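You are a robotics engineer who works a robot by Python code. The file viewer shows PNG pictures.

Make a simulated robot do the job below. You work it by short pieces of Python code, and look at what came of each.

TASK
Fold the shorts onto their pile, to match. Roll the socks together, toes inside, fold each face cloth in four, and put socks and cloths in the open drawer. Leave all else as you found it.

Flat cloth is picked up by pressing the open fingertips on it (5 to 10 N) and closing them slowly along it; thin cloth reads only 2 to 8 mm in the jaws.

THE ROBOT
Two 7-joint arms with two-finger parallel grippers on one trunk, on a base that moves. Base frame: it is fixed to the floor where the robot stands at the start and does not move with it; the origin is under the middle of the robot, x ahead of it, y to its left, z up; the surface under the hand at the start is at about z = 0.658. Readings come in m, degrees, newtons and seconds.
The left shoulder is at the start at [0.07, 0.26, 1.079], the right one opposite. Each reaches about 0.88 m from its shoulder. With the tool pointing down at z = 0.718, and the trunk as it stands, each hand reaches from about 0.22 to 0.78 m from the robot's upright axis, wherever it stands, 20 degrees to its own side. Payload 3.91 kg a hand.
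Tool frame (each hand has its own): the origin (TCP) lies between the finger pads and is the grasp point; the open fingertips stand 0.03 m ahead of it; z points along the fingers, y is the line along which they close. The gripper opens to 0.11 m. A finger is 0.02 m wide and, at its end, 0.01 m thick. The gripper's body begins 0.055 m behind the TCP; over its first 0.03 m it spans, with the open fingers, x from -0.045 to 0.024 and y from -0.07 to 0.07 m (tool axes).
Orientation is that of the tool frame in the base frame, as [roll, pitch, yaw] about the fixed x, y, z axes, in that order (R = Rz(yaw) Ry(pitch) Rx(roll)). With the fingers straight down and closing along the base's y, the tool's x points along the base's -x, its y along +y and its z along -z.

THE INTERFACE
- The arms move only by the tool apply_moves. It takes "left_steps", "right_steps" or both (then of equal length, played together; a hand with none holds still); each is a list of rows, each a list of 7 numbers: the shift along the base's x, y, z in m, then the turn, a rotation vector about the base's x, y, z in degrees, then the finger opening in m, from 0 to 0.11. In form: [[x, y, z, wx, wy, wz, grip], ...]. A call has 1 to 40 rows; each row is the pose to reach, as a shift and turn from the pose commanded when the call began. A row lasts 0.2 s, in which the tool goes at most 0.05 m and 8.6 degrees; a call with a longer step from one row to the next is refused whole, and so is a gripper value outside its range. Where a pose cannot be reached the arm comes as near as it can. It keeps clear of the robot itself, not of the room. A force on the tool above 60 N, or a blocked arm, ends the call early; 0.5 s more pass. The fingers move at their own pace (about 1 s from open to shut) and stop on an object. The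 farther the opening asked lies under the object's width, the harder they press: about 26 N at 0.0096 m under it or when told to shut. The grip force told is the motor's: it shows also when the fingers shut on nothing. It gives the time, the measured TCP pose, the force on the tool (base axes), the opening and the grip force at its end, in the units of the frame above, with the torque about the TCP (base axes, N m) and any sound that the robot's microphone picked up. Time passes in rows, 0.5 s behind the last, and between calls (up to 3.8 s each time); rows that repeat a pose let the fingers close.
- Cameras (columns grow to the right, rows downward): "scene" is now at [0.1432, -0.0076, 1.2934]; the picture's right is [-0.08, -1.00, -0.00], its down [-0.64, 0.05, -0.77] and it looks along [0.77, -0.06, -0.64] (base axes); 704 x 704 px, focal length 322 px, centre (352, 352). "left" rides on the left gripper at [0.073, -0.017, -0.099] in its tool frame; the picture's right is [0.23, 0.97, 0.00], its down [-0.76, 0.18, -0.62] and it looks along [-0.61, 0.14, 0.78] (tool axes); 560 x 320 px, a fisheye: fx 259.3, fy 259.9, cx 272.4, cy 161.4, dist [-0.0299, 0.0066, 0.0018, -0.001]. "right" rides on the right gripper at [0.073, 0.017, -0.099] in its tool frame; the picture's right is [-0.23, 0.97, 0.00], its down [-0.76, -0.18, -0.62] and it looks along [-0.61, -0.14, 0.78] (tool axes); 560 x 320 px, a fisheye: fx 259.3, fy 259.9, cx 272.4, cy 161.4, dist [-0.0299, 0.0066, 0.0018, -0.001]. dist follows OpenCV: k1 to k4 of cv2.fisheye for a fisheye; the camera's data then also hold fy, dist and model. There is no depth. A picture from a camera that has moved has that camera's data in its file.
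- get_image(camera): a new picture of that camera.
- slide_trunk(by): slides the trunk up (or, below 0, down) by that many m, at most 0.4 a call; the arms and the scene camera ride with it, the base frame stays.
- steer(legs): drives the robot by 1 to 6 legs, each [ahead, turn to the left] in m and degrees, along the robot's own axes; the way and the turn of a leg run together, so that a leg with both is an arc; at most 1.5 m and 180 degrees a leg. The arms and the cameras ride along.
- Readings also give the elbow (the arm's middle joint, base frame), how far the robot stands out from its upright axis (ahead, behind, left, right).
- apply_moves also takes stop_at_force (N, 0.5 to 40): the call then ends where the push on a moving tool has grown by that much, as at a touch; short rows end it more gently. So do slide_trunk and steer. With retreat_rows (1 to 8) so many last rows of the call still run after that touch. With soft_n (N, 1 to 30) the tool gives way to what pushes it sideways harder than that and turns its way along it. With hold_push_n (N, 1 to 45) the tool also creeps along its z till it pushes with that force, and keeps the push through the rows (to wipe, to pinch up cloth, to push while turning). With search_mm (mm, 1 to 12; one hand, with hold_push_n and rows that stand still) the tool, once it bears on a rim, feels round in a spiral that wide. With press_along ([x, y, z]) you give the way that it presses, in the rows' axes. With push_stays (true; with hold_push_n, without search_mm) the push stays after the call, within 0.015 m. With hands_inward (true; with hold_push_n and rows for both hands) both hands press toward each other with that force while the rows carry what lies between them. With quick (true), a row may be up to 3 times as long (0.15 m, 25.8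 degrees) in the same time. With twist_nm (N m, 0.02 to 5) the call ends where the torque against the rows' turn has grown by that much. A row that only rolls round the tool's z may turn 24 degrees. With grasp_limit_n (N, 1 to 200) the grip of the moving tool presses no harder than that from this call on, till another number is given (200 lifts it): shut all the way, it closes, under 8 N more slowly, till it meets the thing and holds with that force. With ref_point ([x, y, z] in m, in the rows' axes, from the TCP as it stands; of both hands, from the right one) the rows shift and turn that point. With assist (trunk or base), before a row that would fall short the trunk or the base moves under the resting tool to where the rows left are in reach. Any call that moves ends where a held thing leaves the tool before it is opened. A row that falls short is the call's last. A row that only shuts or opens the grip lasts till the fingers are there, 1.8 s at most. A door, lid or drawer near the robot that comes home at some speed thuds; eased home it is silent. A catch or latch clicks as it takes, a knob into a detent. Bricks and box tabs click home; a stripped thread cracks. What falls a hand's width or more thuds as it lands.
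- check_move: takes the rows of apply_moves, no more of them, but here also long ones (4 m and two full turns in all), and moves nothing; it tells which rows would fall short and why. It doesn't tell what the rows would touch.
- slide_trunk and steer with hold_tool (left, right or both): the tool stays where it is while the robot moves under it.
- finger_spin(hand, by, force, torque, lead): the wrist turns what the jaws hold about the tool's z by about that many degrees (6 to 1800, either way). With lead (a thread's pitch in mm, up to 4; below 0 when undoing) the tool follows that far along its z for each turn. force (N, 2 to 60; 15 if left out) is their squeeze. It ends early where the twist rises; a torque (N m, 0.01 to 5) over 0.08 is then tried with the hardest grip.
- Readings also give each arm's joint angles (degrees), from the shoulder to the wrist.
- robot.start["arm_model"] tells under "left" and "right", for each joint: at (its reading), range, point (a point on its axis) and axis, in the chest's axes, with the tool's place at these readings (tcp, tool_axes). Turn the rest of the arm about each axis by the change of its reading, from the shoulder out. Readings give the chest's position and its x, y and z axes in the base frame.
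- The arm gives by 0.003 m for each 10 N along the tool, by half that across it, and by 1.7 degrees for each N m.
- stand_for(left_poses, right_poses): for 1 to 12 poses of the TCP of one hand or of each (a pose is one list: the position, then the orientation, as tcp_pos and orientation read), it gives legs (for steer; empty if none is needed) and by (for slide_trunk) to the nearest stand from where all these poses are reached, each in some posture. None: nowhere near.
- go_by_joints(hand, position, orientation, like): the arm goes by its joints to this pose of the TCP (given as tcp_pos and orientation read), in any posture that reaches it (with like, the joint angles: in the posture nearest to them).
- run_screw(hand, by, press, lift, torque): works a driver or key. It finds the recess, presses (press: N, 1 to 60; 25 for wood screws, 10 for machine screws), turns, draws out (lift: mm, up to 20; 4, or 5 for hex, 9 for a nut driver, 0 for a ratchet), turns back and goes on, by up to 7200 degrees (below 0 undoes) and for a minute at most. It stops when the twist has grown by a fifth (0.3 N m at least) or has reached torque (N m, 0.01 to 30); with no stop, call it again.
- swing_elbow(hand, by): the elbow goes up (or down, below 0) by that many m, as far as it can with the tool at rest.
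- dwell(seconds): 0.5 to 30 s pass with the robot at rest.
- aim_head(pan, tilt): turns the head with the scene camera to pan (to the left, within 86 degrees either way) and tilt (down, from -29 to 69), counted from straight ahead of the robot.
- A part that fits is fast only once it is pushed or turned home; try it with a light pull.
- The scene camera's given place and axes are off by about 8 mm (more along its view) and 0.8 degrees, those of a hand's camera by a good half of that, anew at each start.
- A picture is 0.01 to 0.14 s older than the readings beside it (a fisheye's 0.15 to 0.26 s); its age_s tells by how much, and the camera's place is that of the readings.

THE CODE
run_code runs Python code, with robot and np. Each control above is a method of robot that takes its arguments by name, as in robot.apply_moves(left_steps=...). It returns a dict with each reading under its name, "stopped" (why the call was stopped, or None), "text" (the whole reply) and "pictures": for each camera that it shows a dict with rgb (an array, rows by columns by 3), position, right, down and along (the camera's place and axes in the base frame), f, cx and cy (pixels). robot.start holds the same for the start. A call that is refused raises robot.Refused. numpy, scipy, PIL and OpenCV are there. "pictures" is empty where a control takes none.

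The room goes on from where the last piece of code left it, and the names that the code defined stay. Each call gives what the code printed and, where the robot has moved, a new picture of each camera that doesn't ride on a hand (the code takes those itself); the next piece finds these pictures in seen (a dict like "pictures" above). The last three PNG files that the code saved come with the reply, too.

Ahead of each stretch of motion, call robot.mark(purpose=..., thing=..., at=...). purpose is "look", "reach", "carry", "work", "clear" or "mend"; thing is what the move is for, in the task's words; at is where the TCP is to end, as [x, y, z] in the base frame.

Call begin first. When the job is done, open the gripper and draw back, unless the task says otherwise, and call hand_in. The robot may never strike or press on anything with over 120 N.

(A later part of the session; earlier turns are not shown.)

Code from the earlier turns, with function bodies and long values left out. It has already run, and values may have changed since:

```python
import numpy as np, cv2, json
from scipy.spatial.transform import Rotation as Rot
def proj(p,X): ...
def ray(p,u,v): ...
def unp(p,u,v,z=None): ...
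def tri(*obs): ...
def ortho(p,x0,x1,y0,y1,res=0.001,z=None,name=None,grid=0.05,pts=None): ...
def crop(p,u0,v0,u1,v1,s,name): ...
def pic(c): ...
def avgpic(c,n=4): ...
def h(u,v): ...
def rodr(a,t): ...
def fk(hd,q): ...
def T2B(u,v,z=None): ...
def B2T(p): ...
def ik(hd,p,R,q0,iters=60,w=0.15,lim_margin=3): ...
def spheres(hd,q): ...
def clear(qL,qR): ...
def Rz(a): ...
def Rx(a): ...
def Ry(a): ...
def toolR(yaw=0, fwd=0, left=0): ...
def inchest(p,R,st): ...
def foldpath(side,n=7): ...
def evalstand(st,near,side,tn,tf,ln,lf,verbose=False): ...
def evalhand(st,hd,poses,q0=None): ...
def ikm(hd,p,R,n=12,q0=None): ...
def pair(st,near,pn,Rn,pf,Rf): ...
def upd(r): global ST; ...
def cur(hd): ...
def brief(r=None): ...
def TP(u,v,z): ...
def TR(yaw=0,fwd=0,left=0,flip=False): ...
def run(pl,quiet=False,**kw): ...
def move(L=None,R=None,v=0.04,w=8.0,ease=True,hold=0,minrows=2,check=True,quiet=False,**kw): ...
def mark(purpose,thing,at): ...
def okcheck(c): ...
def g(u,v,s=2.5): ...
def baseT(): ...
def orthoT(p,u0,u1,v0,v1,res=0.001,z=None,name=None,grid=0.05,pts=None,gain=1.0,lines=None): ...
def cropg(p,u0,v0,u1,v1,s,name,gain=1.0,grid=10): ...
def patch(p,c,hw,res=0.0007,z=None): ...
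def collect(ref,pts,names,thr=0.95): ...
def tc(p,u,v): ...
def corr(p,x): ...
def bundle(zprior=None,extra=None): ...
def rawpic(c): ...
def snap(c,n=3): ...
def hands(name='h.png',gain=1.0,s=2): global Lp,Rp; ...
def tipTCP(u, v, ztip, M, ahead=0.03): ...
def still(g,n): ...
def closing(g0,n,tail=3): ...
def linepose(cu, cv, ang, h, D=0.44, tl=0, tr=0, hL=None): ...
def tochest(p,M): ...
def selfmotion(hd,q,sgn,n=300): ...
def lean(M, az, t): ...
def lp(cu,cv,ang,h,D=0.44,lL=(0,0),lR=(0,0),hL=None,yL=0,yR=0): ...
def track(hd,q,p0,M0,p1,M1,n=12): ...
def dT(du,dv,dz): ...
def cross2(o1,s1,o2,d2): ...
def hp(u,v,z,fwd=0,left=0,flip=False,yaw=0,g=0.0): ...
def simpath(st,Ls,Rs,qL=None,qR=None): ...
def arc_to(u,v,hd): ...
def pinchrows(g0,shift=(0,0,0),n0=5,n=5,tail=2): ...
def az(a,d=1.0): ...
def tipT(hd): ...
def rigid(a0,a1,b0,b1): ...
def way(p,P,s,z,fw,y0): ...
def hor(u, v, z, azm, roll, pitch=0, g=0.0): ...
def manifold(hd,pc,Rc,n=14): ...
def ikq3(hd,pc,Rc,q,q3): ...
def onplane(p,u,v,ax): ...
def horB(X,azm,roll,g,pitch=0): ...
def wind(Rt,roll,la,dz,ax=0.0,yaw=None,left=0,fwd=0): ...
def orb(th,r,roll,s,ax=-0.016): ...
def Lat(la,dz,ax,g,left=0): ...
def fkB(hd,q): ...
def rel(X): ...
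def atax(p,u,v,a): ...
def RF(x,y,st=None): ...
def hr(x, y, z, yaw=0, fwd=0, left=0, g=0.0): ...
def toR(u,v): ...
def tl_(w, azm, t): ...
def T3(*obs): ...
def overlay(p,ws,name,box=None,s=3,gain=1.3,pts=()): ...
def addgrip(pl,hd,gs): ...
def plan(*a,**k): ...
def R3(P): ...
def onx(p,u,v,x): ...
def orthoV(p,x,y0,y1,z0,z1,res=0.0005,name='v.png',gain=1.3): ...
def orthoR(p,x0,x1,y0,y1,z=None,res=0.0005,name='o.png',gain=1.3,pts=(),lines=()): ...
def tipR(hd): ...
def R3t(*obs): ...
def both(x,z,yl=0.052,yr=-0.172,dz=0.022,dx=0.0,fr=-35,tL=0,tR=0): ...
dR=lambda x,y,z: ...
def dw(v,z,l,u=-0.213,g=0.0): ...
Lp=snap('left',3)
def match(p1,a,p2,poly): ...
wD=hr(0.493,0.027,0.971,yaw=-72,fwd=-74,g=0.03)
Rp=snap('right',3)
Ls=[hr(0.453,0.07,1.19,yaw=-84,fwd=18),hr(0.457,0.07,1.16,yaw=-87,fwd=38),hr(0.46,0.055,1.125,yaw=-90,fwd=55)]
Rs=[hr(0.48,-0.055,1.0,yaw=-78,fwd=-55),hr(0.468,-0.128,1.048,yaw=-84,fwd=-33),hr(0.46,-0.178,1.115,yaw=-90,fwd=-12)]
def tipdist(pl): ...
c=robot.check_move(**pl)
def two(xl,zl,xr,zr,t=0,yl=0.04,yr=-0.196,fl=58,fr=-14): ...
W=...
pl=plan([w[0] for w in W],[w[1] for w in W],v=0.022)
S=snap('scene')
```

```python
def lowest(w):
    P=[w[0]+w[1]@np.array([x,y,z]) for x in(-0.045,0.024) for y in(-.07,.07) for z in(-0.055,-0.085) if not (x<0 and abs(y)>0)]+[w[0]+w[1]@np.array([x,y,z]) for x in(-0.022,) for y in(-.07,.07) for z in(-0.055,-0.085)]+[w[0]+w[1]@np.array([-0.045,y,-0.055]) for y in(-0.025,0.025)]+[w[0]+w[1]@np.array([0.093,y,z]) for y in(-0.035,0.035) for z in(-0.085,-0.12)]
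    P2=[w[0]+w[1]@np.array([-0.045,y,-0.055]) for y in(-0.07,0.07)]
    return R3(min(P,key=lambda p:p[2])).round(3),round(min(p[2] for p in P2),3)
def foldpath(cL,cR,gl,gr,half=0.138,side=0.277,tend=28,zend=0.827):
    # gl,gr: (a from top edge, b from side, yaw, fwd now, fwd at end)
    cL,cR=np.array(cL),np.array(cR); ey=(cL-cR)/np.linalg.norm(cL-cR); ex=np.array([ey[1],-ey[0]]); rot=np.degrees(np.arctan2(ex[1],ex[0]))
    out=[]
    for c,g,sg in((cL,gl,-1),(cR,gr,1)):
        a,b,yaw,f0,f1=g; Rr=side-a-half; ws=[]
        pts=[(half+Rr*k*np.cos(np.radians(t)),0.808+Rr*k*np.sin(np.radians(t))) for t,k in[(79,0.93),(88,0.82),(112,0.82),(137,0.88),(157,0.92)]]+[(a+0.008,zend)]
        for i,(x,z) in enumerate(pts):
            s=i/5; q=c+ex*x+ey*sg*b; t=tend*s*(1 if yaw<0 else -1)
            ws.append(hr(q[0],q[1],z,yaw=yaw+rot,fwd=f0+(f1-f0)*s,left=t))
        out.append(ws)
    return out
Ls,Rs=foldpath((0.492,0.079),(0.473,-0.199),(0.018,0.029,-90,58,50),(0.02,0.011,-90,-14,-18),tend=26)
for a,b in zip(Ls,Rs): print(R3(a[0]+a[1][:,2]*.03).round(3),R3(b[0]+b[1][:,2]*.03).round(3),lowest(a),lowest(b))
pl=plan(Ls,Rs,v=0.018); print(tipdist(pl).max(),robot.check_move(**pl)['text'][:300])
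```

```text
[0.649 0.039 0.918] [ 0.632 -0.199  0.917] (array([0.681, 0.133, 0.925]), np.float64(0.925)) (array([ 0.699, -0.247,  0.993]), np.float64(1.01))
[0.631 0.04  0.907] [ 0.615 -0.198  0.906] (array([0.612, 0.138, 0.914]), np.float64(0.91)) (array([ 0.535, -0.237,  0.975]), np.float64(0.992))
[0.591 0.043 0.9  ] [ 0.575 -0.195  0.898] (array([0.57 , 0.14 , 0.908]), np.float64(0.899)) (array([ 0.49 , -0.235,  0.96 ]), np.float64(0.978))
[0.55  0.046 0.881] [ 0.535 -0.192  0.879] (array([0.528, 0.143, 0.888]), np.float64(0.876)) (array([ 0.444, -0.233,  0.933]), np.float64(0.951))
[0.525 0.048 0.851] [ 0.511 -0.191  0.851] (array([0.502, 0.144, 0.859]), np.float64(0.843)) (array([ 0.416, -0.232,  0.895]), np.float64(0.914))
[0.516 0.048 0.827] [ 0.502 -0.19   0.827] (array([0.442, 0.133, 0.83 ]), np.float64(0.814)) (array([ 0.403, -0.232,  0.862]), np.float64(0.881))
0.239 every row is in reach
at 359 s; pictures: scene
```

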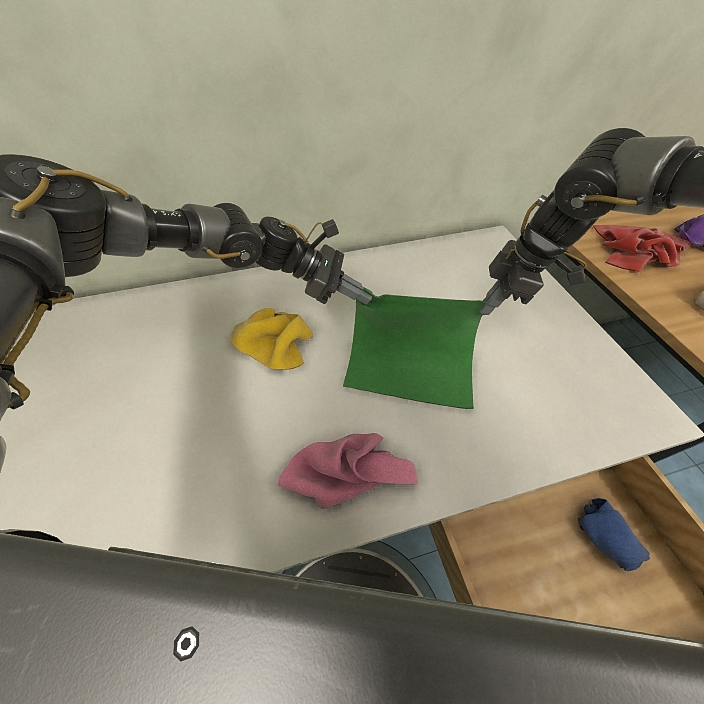

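```python
Ls,Rs=foldpath((0.492,0.079),(0.473,-0.199),(0.018,0.030,-90,58,46),(0.02,0.011,-90,-14,-18),tend=26)
mark('work','green face cloth',Rs[-1][0])
move(L=Ls,R=Rs,v=0.018)
hands(gain=1.3)
S=snap('scene'); orthoR(S,0.42,0.70,-0.28,0.14,z=0.81,res=0.0004)
```

```text
t 362.1 stopped: None | base T [-0.185  0.803] -23.6 chest z 1.2283 out [0.55, 0.28, 0.53, 0.57]
  left T [0.3075 0.663  0.8454] [-144.8, -40.2, -152.0] F [-1.3, -1.7, 0.4] w 0.0038 gf 9.3 q [80, 34, -125, 106, 0, -9, -140] elb [0.36 1.05 1.15]
  right T [0.183  0.4262 0.8524] [-153.1, 16.1, -119.1] F [1.5, 2.1, -0.2] w 0.0028 gf 26.0 q [88, 41, -124, 122, -32, -38, 62] elb [-0.03  0.2   1.2 ]
  > left joints allow a turn about the tool's z of: [40.0, -330.0]
  > right joints allow a turn about the tool's z of: [110.0, -240.0]
at 362 s; pictures: scene, h.png, o.png
```

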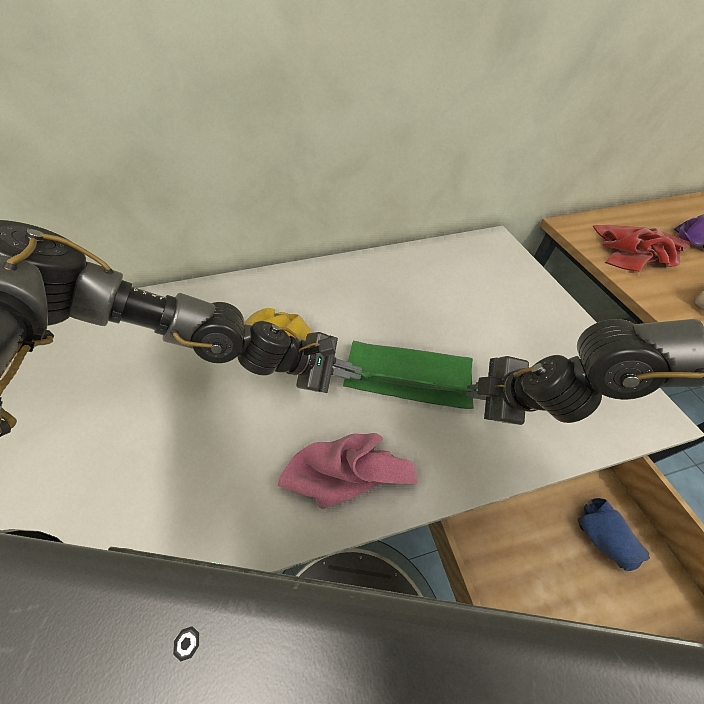

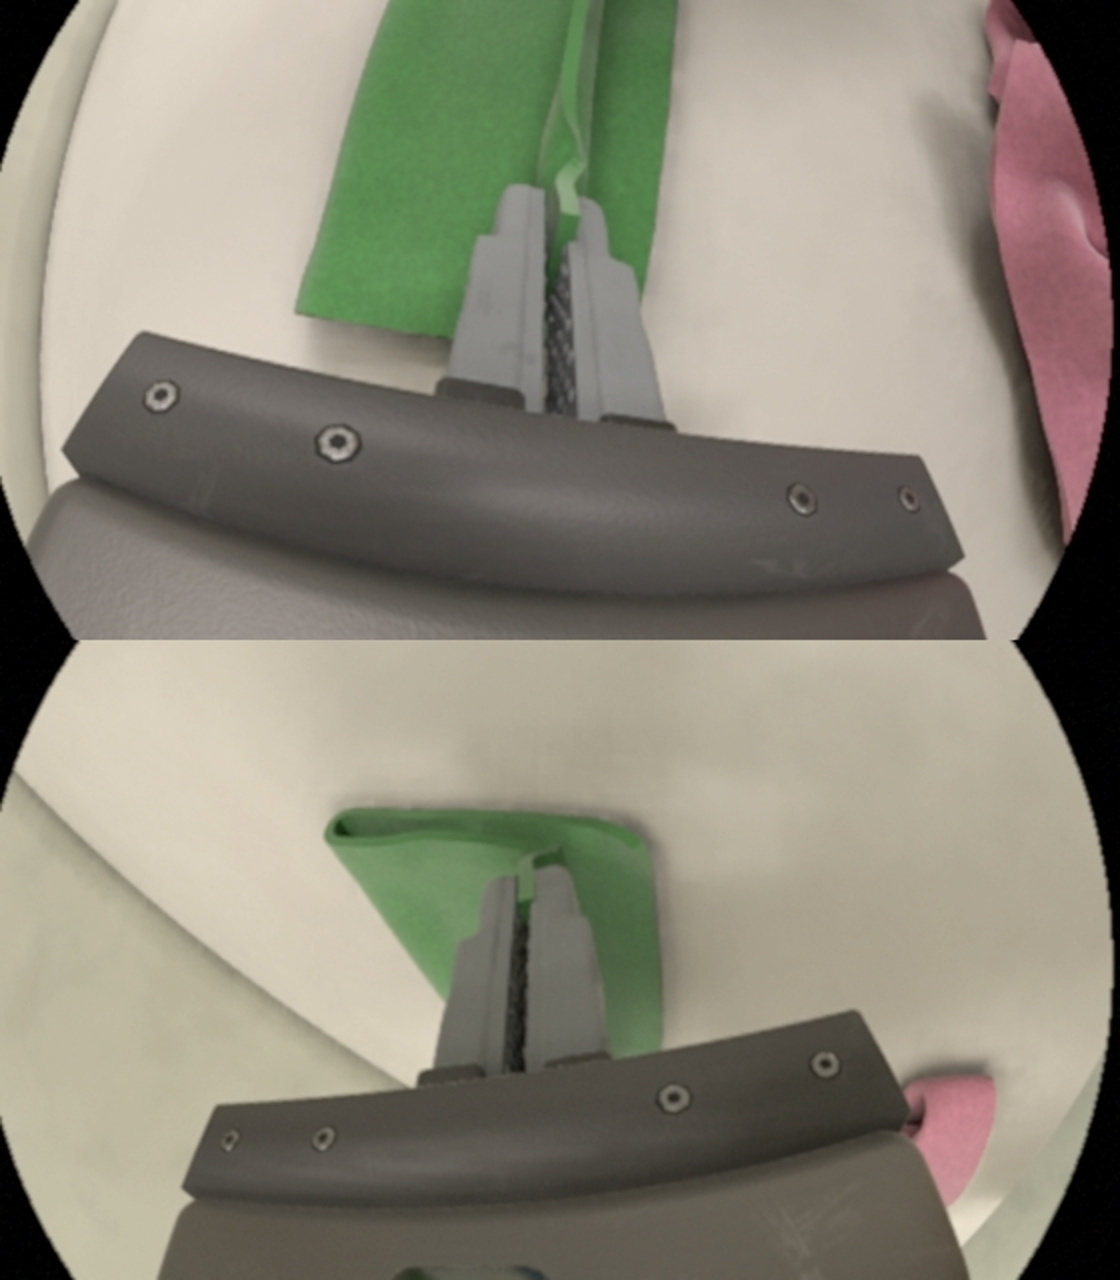

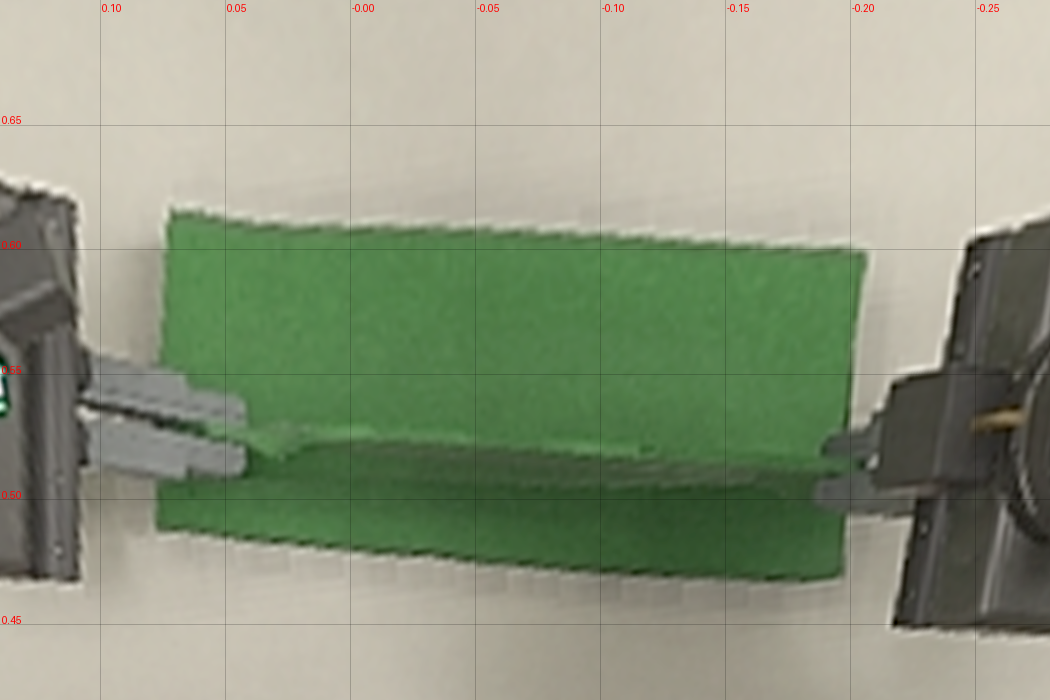

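```python
def foldpts(cL,cR,gl,gr,spec,half=0.138,side=0.277):
    # spec rows: (angle, radius factor, roll) or ('end', z, roll); gl,gr: (a,b,yaw,fwd0,fwd1)
    cL,cR=np.array(cL),np.array(cR); ey=(cL-cR)/np.linalg.norm(cL-cR); ex=np.array([ey[1],-ey[0]]); rot=np.degrees(np.arctan2(ex[1],ex[0])); out=[]
    for c,g,sg in((cL,gl,-1),(cR,gr,1)):
        a,b,yaw,f0,f1=g; Rr=side-a-half; ws=[]
        for t,k,ro in spec:
            x,z,s=(a+0.008,k,1) if t=='end' else (half+Rr*k*np.cos(np.radians(t)),0.808+Rr*k*np.sin(np.radians(t)),np.clip((t-80)/85,0,1))
            q=c+ex*x+ey*sg*b; ws.append(hr(q[0],q[1],z,yaw=yaw+rot,fwd=f0+(f1-f0)*s,left=ro*(1 if yaw<0 else -1)))
        out.append(ws)
    return out
FG=((0.492,0.079),(0.473,-0.199),(0.018,0.031,-90,56,46),(0.02,0.012,-90,-14,-18))
Ls,Rs=foldpts(*FG,[(140,0.92,20),(105,0.95,10),(72,0.90,2),(72,0.76,2),(95,0.72,8),(122,0.77,16)])
for a,b in zip(Ls,Rs): print(R3(a[0]+a[1][:,2]*.03).round(3),lowest(a))
mark('mend','green face cloth',Rs[-1][0])
move(L=Ls,R=Rs,v=0.022)
hands(gain=1.3)
S=snap('scene'); orthoR(S,0.42,0.70,-0.28,0.14,z=0.815,res=0.0004)
```

```text
[0.542 0.044 0.88 ] (array([0.518, 0.14 , 0.892]), np.float64(0.876))
[0.598 0.041 0.919] (array([0.577, 0.137, 0.93 ]), np.float64(0.922))
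[0.661 0.036 0.912] (array([0.642, 0.134, 0.921]), np.float64(0.919))
[0.656 0.037 0.895] (array([0.637, 0.134, 0.905]), np.float64(0.903))
[0.62  0.039 0.895] (array([0.6  , 0.136, 0.904]), np.float64(0.898))
[0.578 0.042 0.887] (array([0.556, 0.138, 0.898]), np.float64(0.885))
t 365.8 stopped: None | base T [-0.185  0.803] -23.6 chest z 1.2287 out [0.62, 0.28, 0.51, 0.54]
  left T [0.3692 0.6329 0.905 ] [-155.7, -48.5, -145.9] F [-0.4, -0.7, 0.2] w 0.0038 gf 9.0 q [87, 31, -121, 93, -7, 13, -125] elb [0.37 1.03 1.2 ]
  right T [0.2434 0.3966 0.9144] [-163.4, 15.4, -123.0] F [1.0, 1.1, -0.1] w 0.0028 gf 26.2 q [99, 36, -120, 109, -44, -11, 70] elb [-0.01  0.22  1.26]
  > left joints allow a turn about the tool's z of: [50.0, -330.0]
  > right joints allow a turn about the tool's z of: [100.0, -250.0]
at 366 s; pictures: scene, h.png, o.png
```

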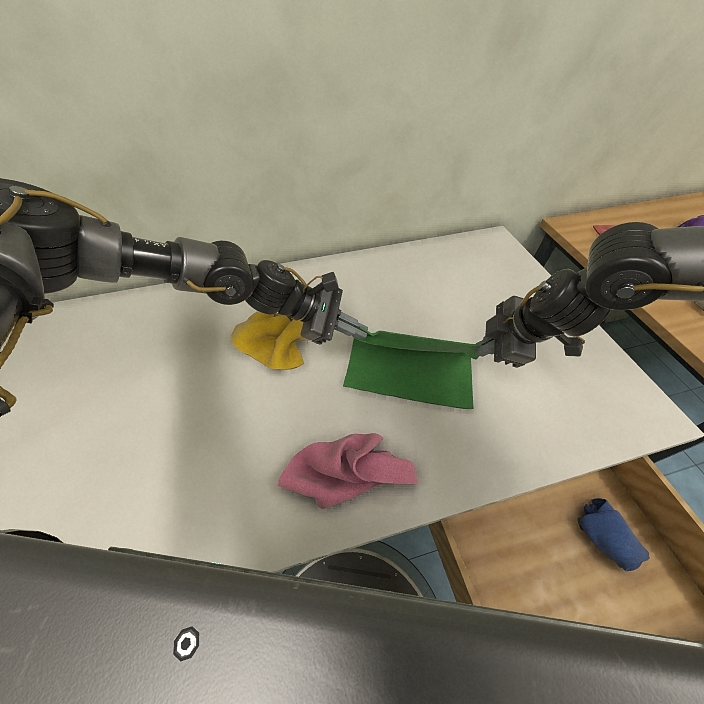

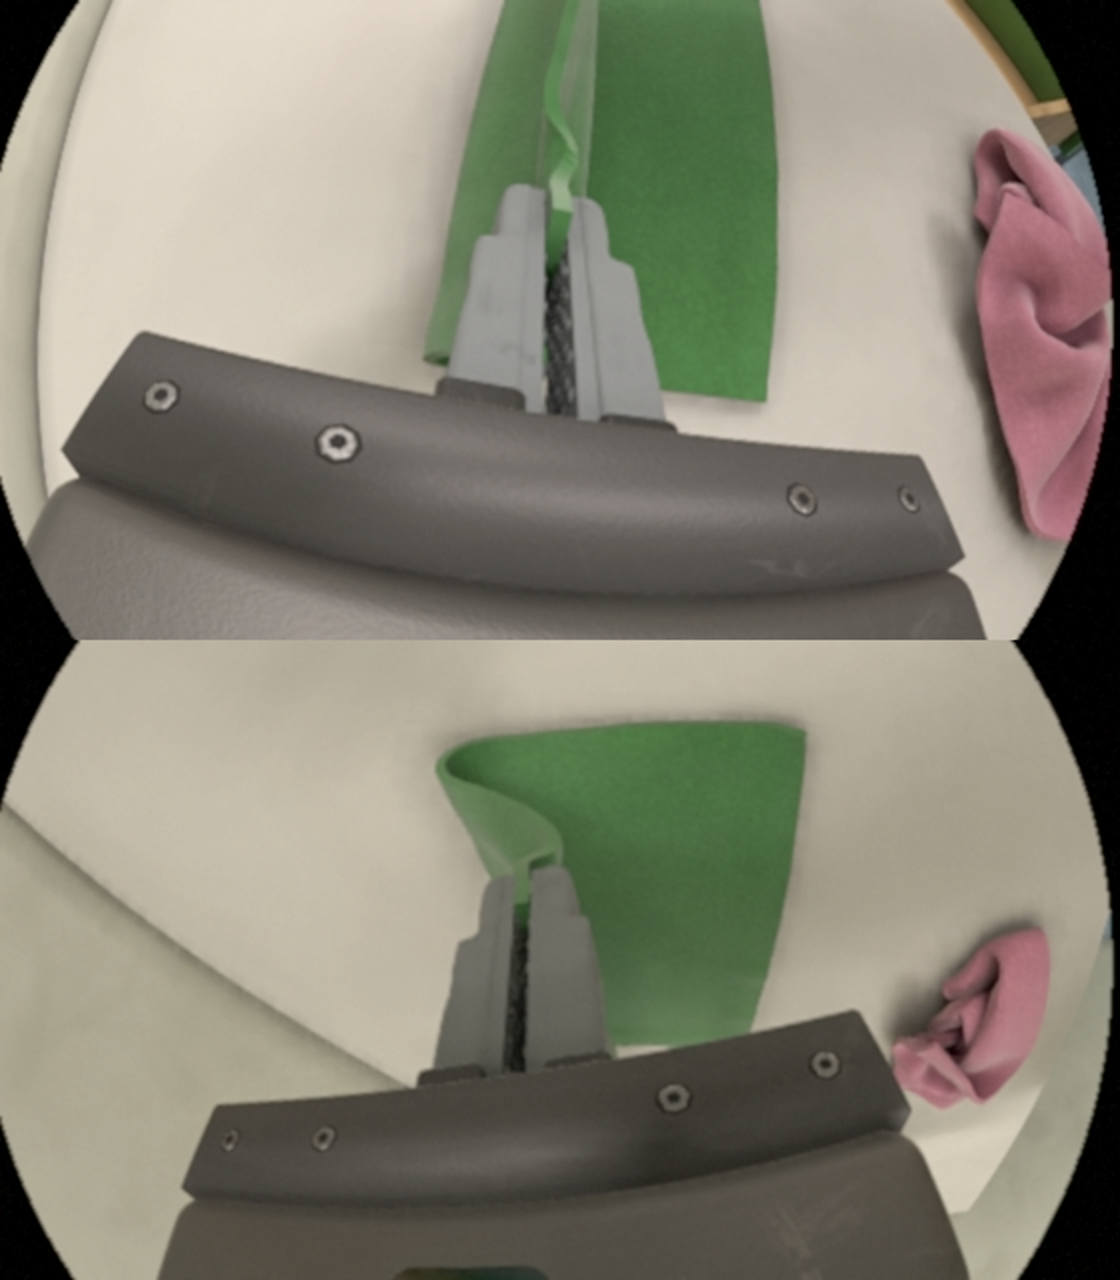

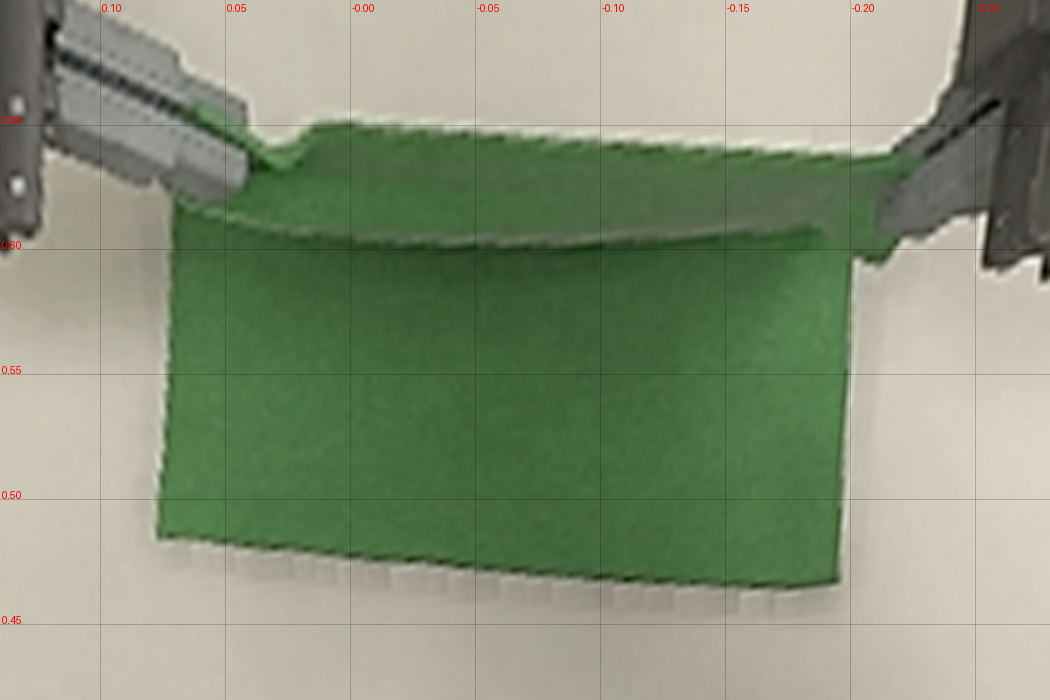

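```python
for p,a,z in [(Lp,(767,402),0.805),(Lp,(425,358),0.812),(Rp,(806,731-640),0.805),(Rp,(436,768-640),0.812)]:
    print(R3(unp(p,*h(*a),z)).round(4))
print(tipR('left'),tipR('right'))
```

```text
[0.4895 0.0789 0.805 ]
[0.6348 0.07   0.812 ]
[ 0.4689 -0.1977  0.805 ]
[ 0.6231 -0.2004  0.812 ]
[0.5792 0.0423 0.8869] [ 0.5635 -0.1932  0.8867]
at 366 s; pictures: none, as the robot has not moved
```

```python
Ls,Rs=foldpts(*FG,[(141,0.87,21),(157,0.94,25),('end',0.828,27)])
mark('work','green face cloth',Rs[-1][0])
move(L=Ls,R=Rs,v=0.016)
hands(gain=1.3)
S=snap('scene'); orthoR(S,0.42,0.70,-0.28,0.14,z=0.81,res=0.0004)
```

```text
t 368.1 stopped: None | base T [-0.185  0.803] -23.6 chest z 1.229 out [0.55, 0.28, 0.53, 0.57]
  left T [0.3079 0.662  0.8469] [-143.4, -39.9, -153.0] F [-0.4, -0.7, 0.4] w 0.0038 gf 8.6 q [80, 34, -126, 106, 2, -10, -141] elb [0.36 1.05 1.16]
  right T [0.1841 0.4268 0.853 ] [-151.5, 15.8, -119.3] F [0.8, 1.2, 0.1] w 0.0028 gf 26.2 q [87, 41, -123, 122, -31, -40, 61] elb [-0.03  0.2   1.2 ]
  > left joints allow a turn about the tool's z of: [30.0, -330.0]
  > right joints allow a turn about the tool's z of: [110.0, -240.0]
at 368 s; pictures: scene, h.png, o.png
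```

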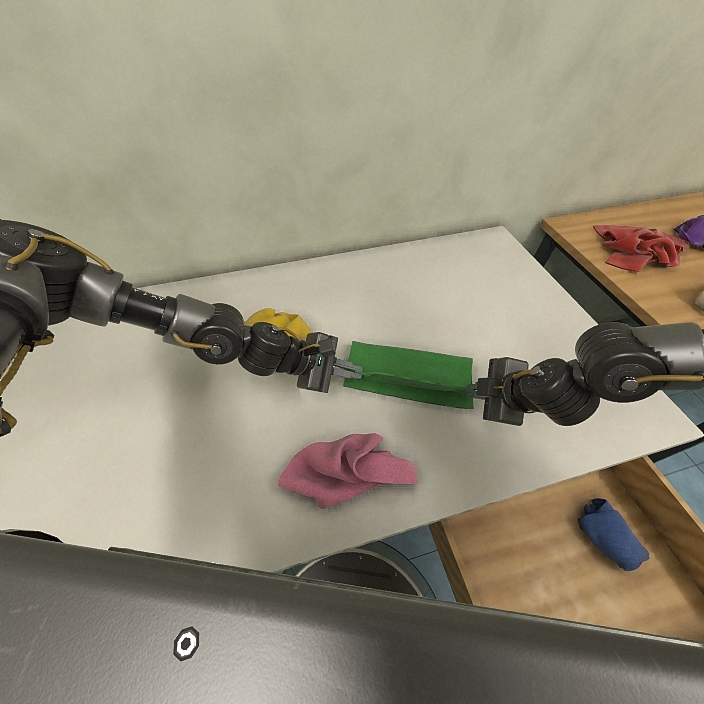

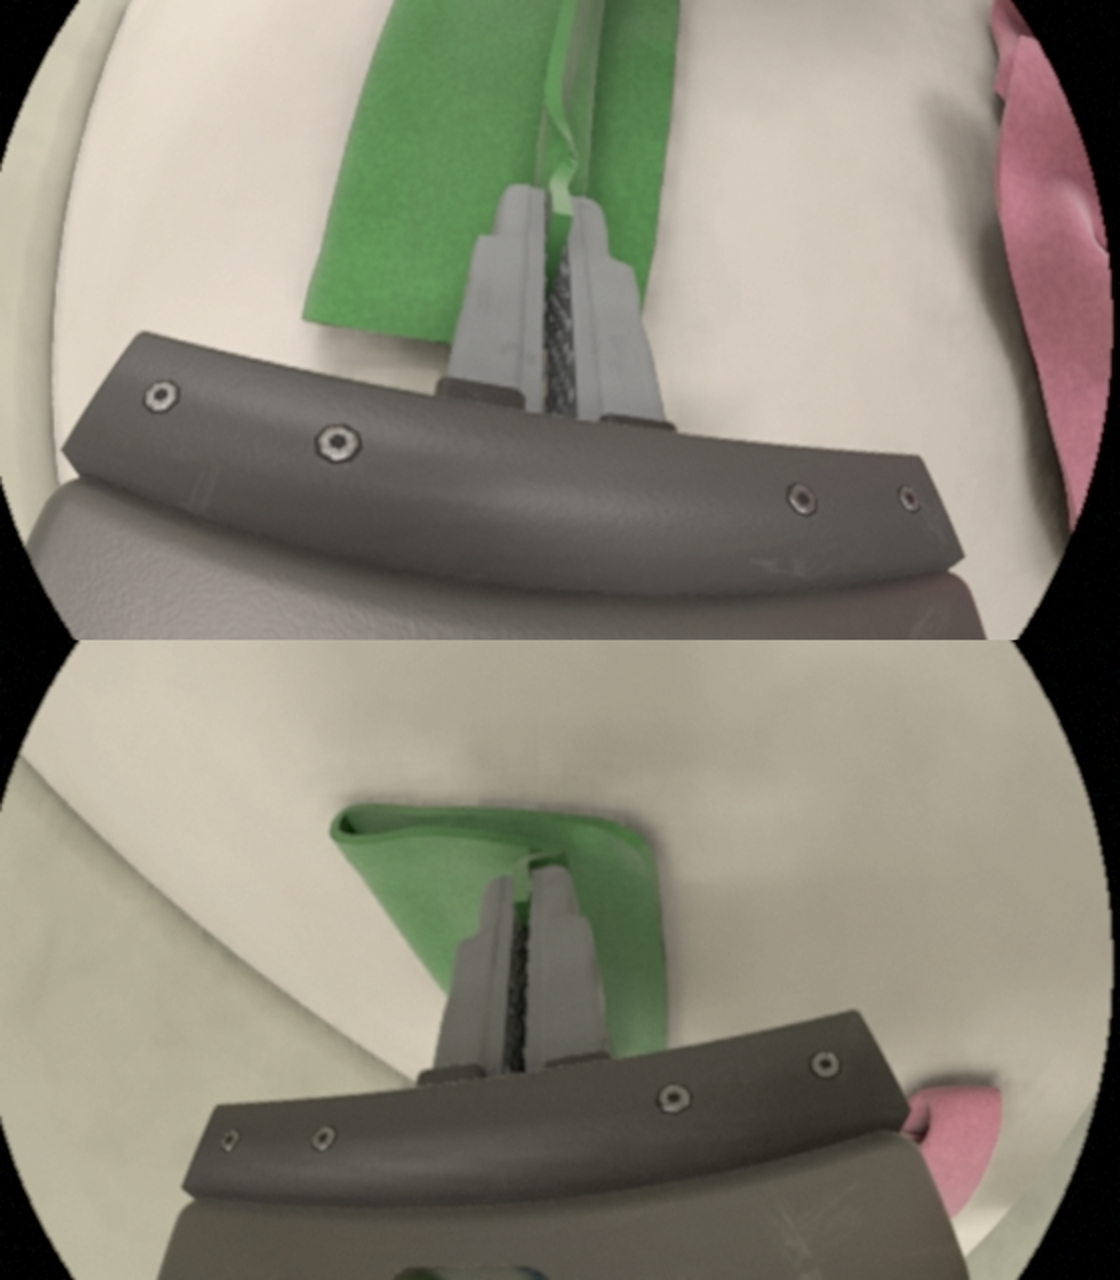

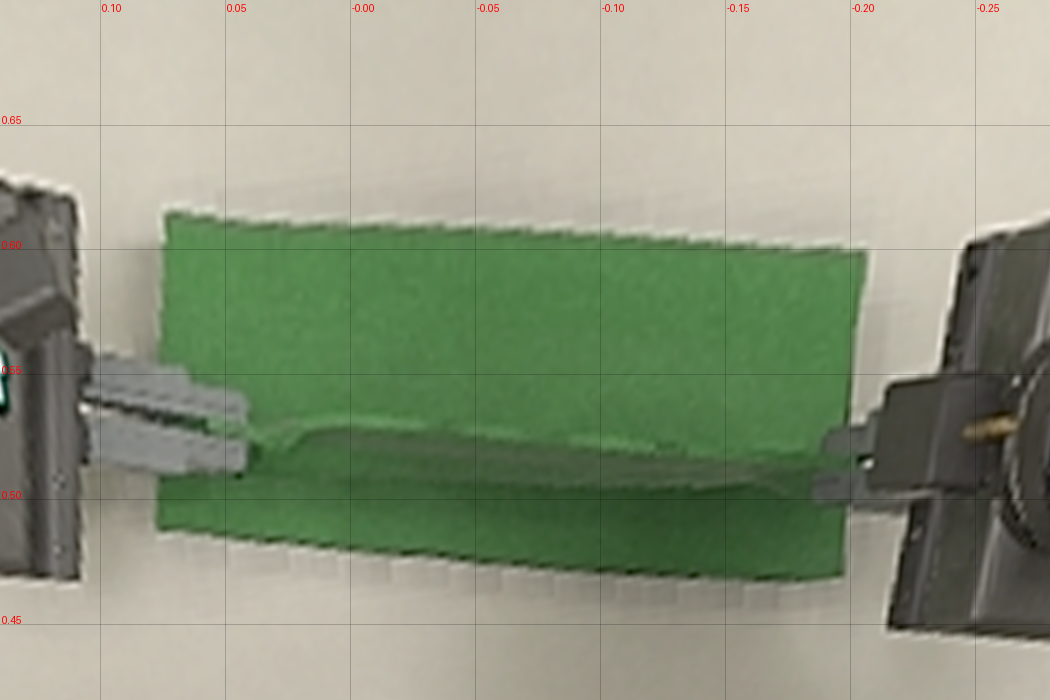

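```python
Ls,Rs=foldpts(*FG,[(128,0.92,20),(92,0.90,10),(78,0.78,6),(95,0.72,10),(122,0.74,18),(146,0.76,24)])
FG2=(FG[0],FG[1],(0.041,)+FG[2][1:],(0.038,)+FG[3][1:])
e=foldpts(*FG2,[('end',0.828,28)]); Ls+=e[0]; Rs+=e[1]
for a,b in zip(Ls,Rs): print(R3(a[0]+a[1][:,2]*.03).round(3),R3(b[0]+b[1][:,2]*.03).round(3),lowest(a))
mark('mend','green face cloth',Rs[-1][0])
move(L=Ls,R=Rs,v=0.022)
hands(gain=1.3)
S=snap('scene'); orthoR(S,0.42,0.70,-0.28,0.14,z=0.81,res=0.0004)
```

```text
[0.559 0.043 0.896] [ 0.544 -0.192  0.894] (array([0.535, 0.139, 0.906]), np.float64(0.89))
[0.624 0.039 0.917] [ 0.608 -0.196  0.915] (array([0.604, 0.136, 0.925]), np.float64(0.917))
[0.647 0.037 0.9  ] [ 0.631 -0.198  0.899] (array([0.628, 0.135, 0.908]), np.float64(0.903))
[0.62  0.039 0.895] [ 0.604 -0.196  0.893] (array([0.6  , 0.136, 0.903]), np.float64(0.896))
[0.58  0.042 0.884] [ 0.565 -0.193  0.883] (array([0.557, 0.138, 0.894]), np.float64(0.88))
[0.552 0.044 0.859] [ 0.537 -0.191  0.859] (array([0.477, 0.127, 0.868]), np.float64(0.852))
[0.539 0.045 0.828] [ 0.52  -0.19   0.828] (array([0.462, 0.127, 0.833]), np.float64(0.819))
t 372.1 stopped: None | base T [-0.185  0.803] -23.6 chest z 1.2282 out [0.57, 0.28, 0.52, 0.56]
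  left T [0.3281 0.6527 0.8462] [-142.9, -39.4, -152.9] F [-0.6, -1.1, 0.3] w 0.0038 gf 9.0 q [81, 32, -125, 102, 1, -8, -140] elb [0.36 1.05 1.16]
  right T [0.1989 0.4187 0.8534] [-151.0, 15.7, -118.5] F [1.1, 1.5, -0.2] w 0.0028 gf 25.8 q [88, 40, -124, 119, -30, -38, 59] elb [-0.03  0.2   1.2 ]
  > left joints allow a turn about the tool's z of: [40.0, -340.0]
  > right joints allow a turn about the tool's z of: [110.0, -230.0]
at 372 s; pictures: scene, h.png, o.png
```

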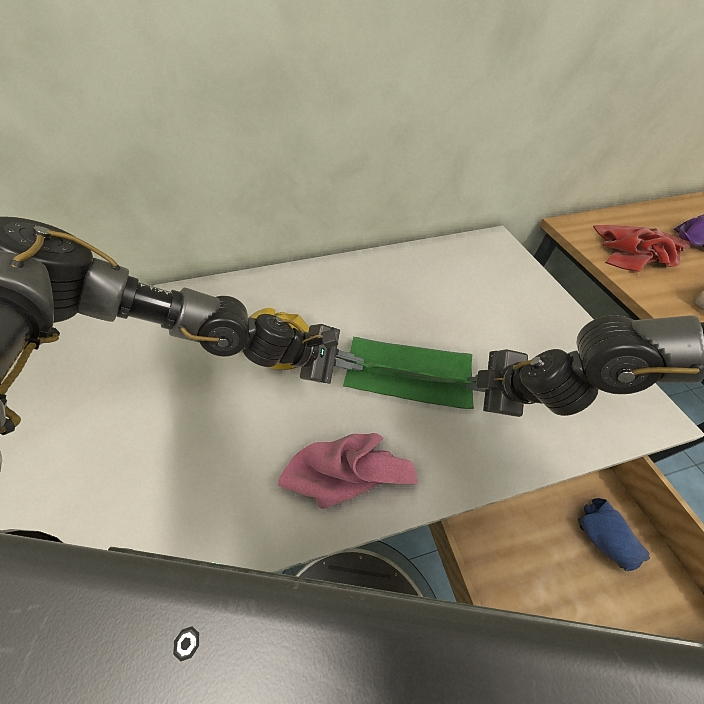

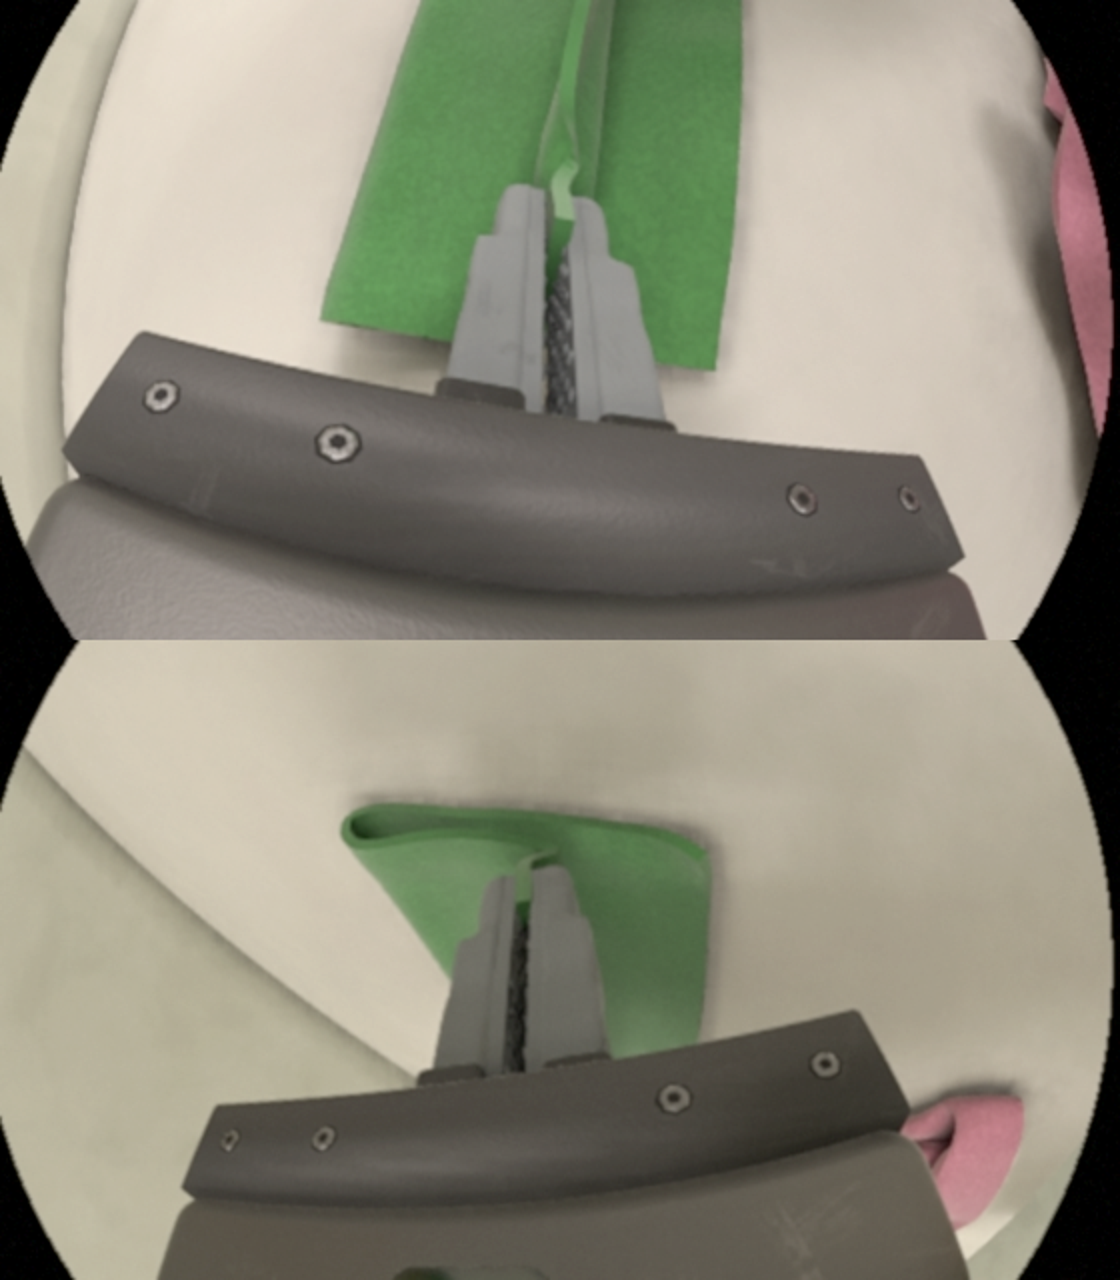

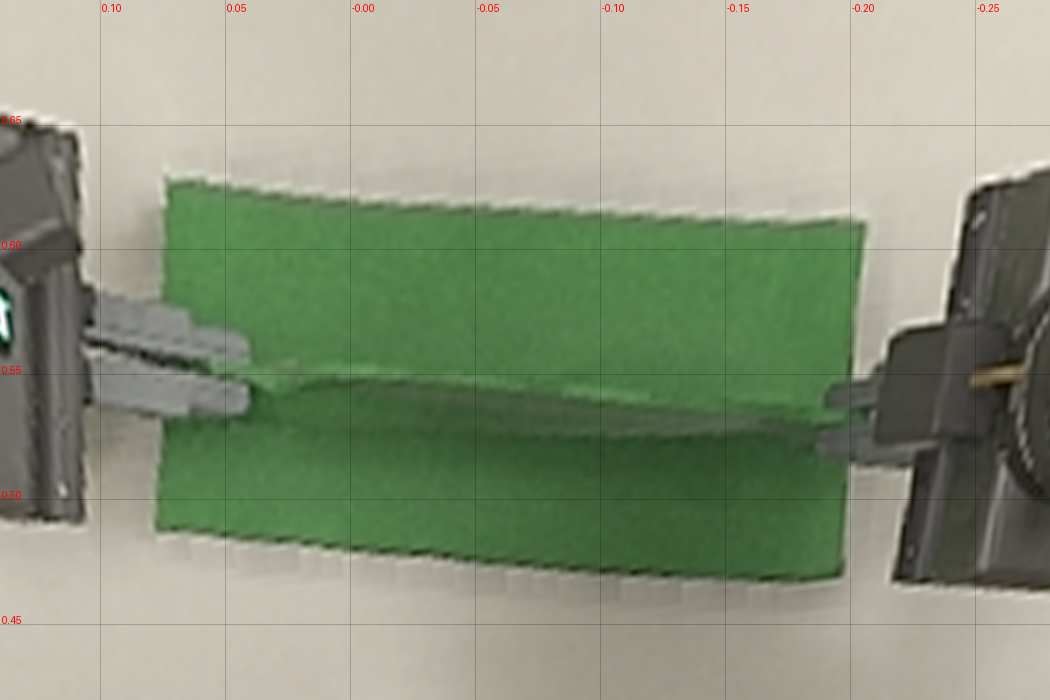

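```python
pL,ML=cur('left'); pR,MR=cur('right')
Ls=[(pL+dR(-0.008,0.002,0.002),ML,0.018),(pL+dR(-0.022,0.016,0.012),ML,0.028),(pL+dR(-0.035,0.06,0.06),ML,0.035)]
Rs=[(pR+dR(-0.008,-0.002,0.002),MR,0.018),(pR+dR(-0.024,-0.012,0.014),MR,0.028),(pR+dR(-0.035,-0.035,0.06),MR,0.035)]
mark('clear','green face cloth',Rs[-1][0])
move(L=Ls,R=Rs,v=0.012,ease=False)
hands(gain=1.3)
S=snap('scene'); orthoR(S,0.42,0.70,-0.28,0.14,z=0.81,res=0.0004)
```

```text
t 374.3 stopped: None | base T [-0.185  0.803] -23.6 chest z 1.2283 out [0.53, 0.28, 0.59, 0.61]
  left T [0.3195 0.7218 0.9064] [-142.8, -39.4, -153.0] F [0.1, 0.1, 0.0] w 0.0347 gf 0.1 q [87, 46, -124, 116, -5, -8, -142] elb [0.35 1.13 1.2 ]
  right T [0.1522 0.4004 0.913 ] [-151.1, 15.8, -118.6] F [0.1, 0.4, 0.1] w 0.035 gf 0.1 q [97, 49, -124, 132, -37, -37, 64] elb [-0.08  0.18  1.24]
  > left joints allow a turn about the tool's z of: [30.0, -320.0]
  > right joints allow a turn about the tool's z of: [100.0, -230.0]
at 374 s; pictures: scene, h.png, o.png
```

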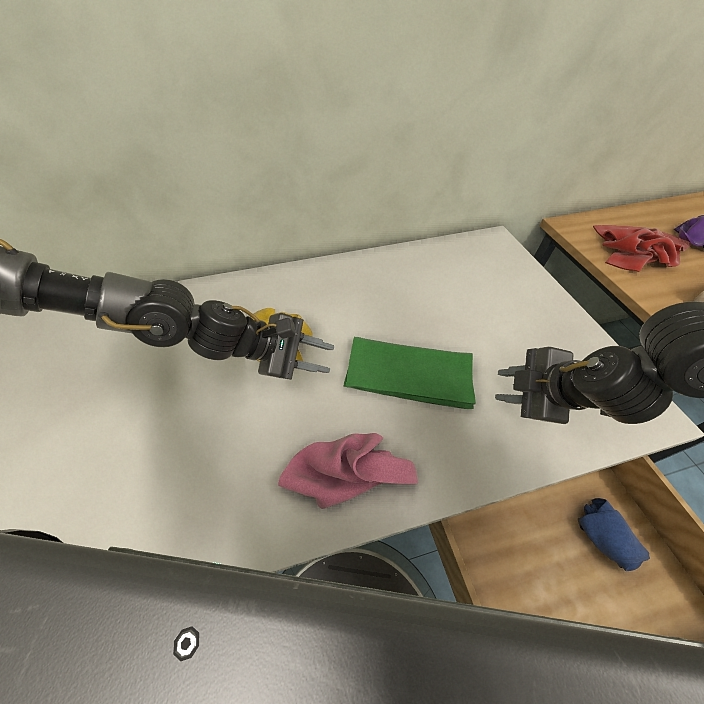

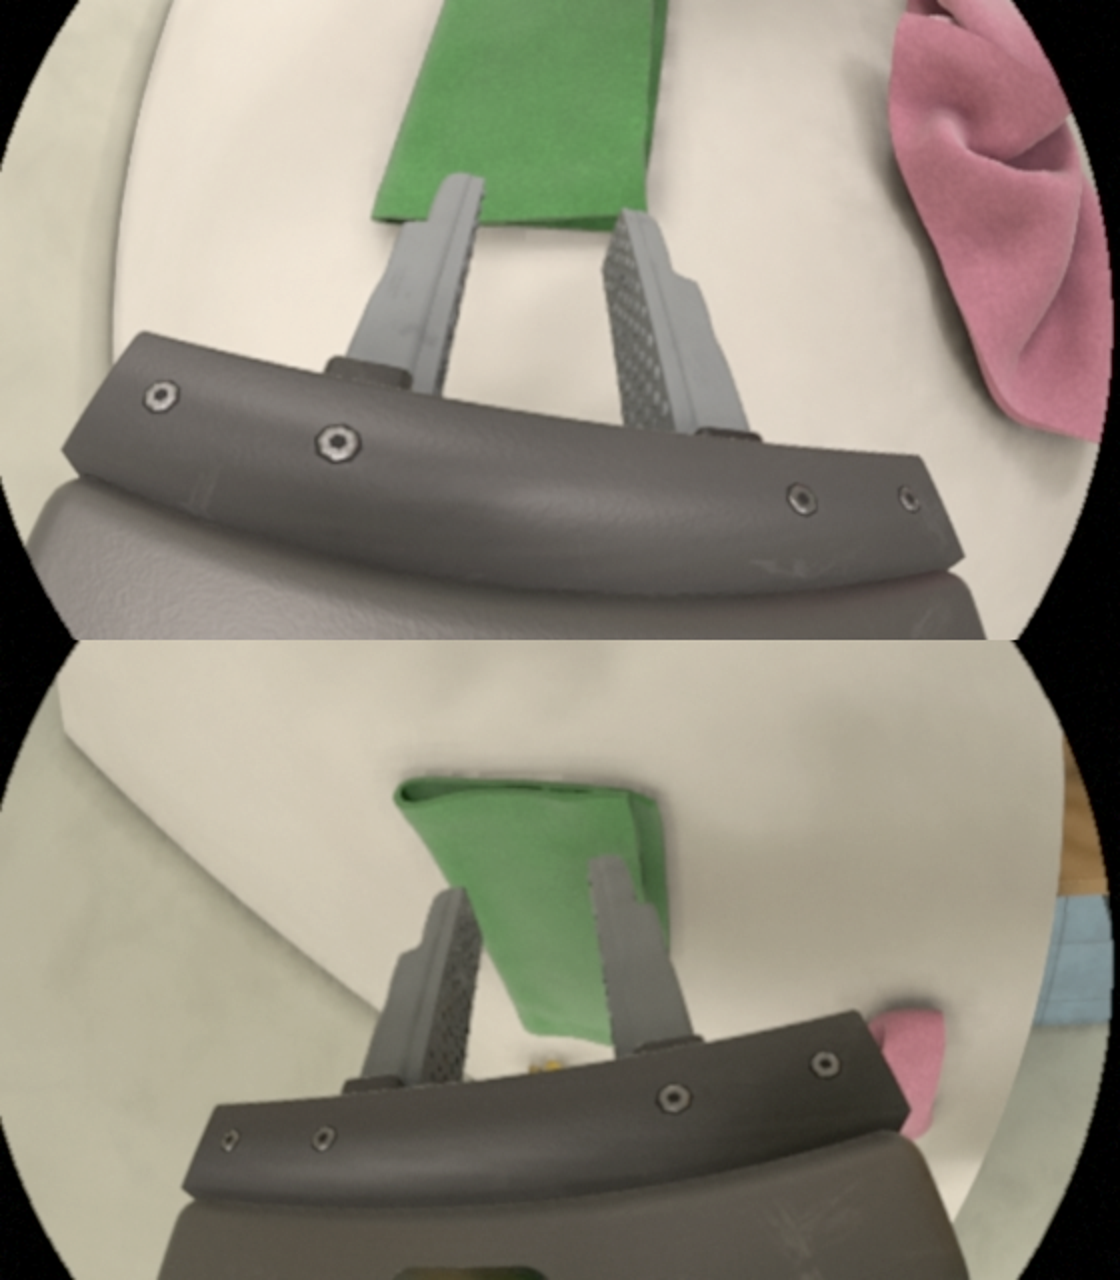

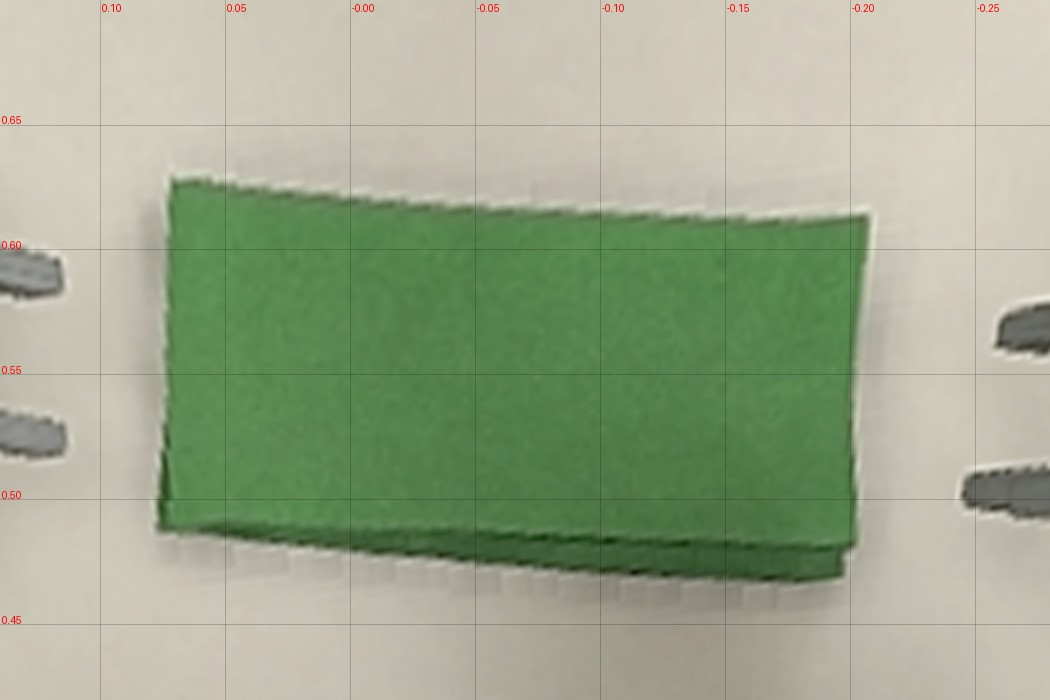

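```python
Ls=[hr(0.49,0.17,0.93,yaw=-65,fwd=25,left=12,g=0.04),hr(0.47,0.22,0.96,yaw=-20,g=0.045)]
Rs=[hr(0.51,-0.16,0.89,yaw=-48,fwd=-8,left=12,g=0.065),hr(0.541,-0.063,0.85,yaw=-3,g=0.09)]
mark('reach','green face cloth',hr(0.541,-0.063,0.81)[0])
move(L=Ls,R=Rs)
hands(gain=1.3)
orthoR(Rp,0.44,0.66,-0.24,0.12,z=0.811,res=0.0004,pts=[(0.541,-0.063)])
```

```text
t 377.9 stopped: None | base T [-0.185  0.803] -23.6 chest z 1.2279 out [0.64, 0.28, 0.5, 0.33]
  left T [0.3352 0.8159 0.9899] [179.9, 0.3, -53.6] F [0.0, -0.6, 0.2] w 0.0437 gf 0.0 q [116, 28, -125, 119, -61, 10, -24] elb [0.34 1.03 1.36]
  right T [0.2869 0.5279 0.8804] [-180.0, 0.1, -36.3] F [0.2, 0.0, 0.2] w 0.0889 gf 0.1 q [101, 0, -129, 86, -52, 13, -1] elb [0.13 0.4  1.28]
  > left joints allow a turn about the tool's z of: [150.0, -200.0]
  > right joints allow a turn about the tool's z of: [180.0, -180.0]
at 378 s; pictures: scene, h.png, o.png
```

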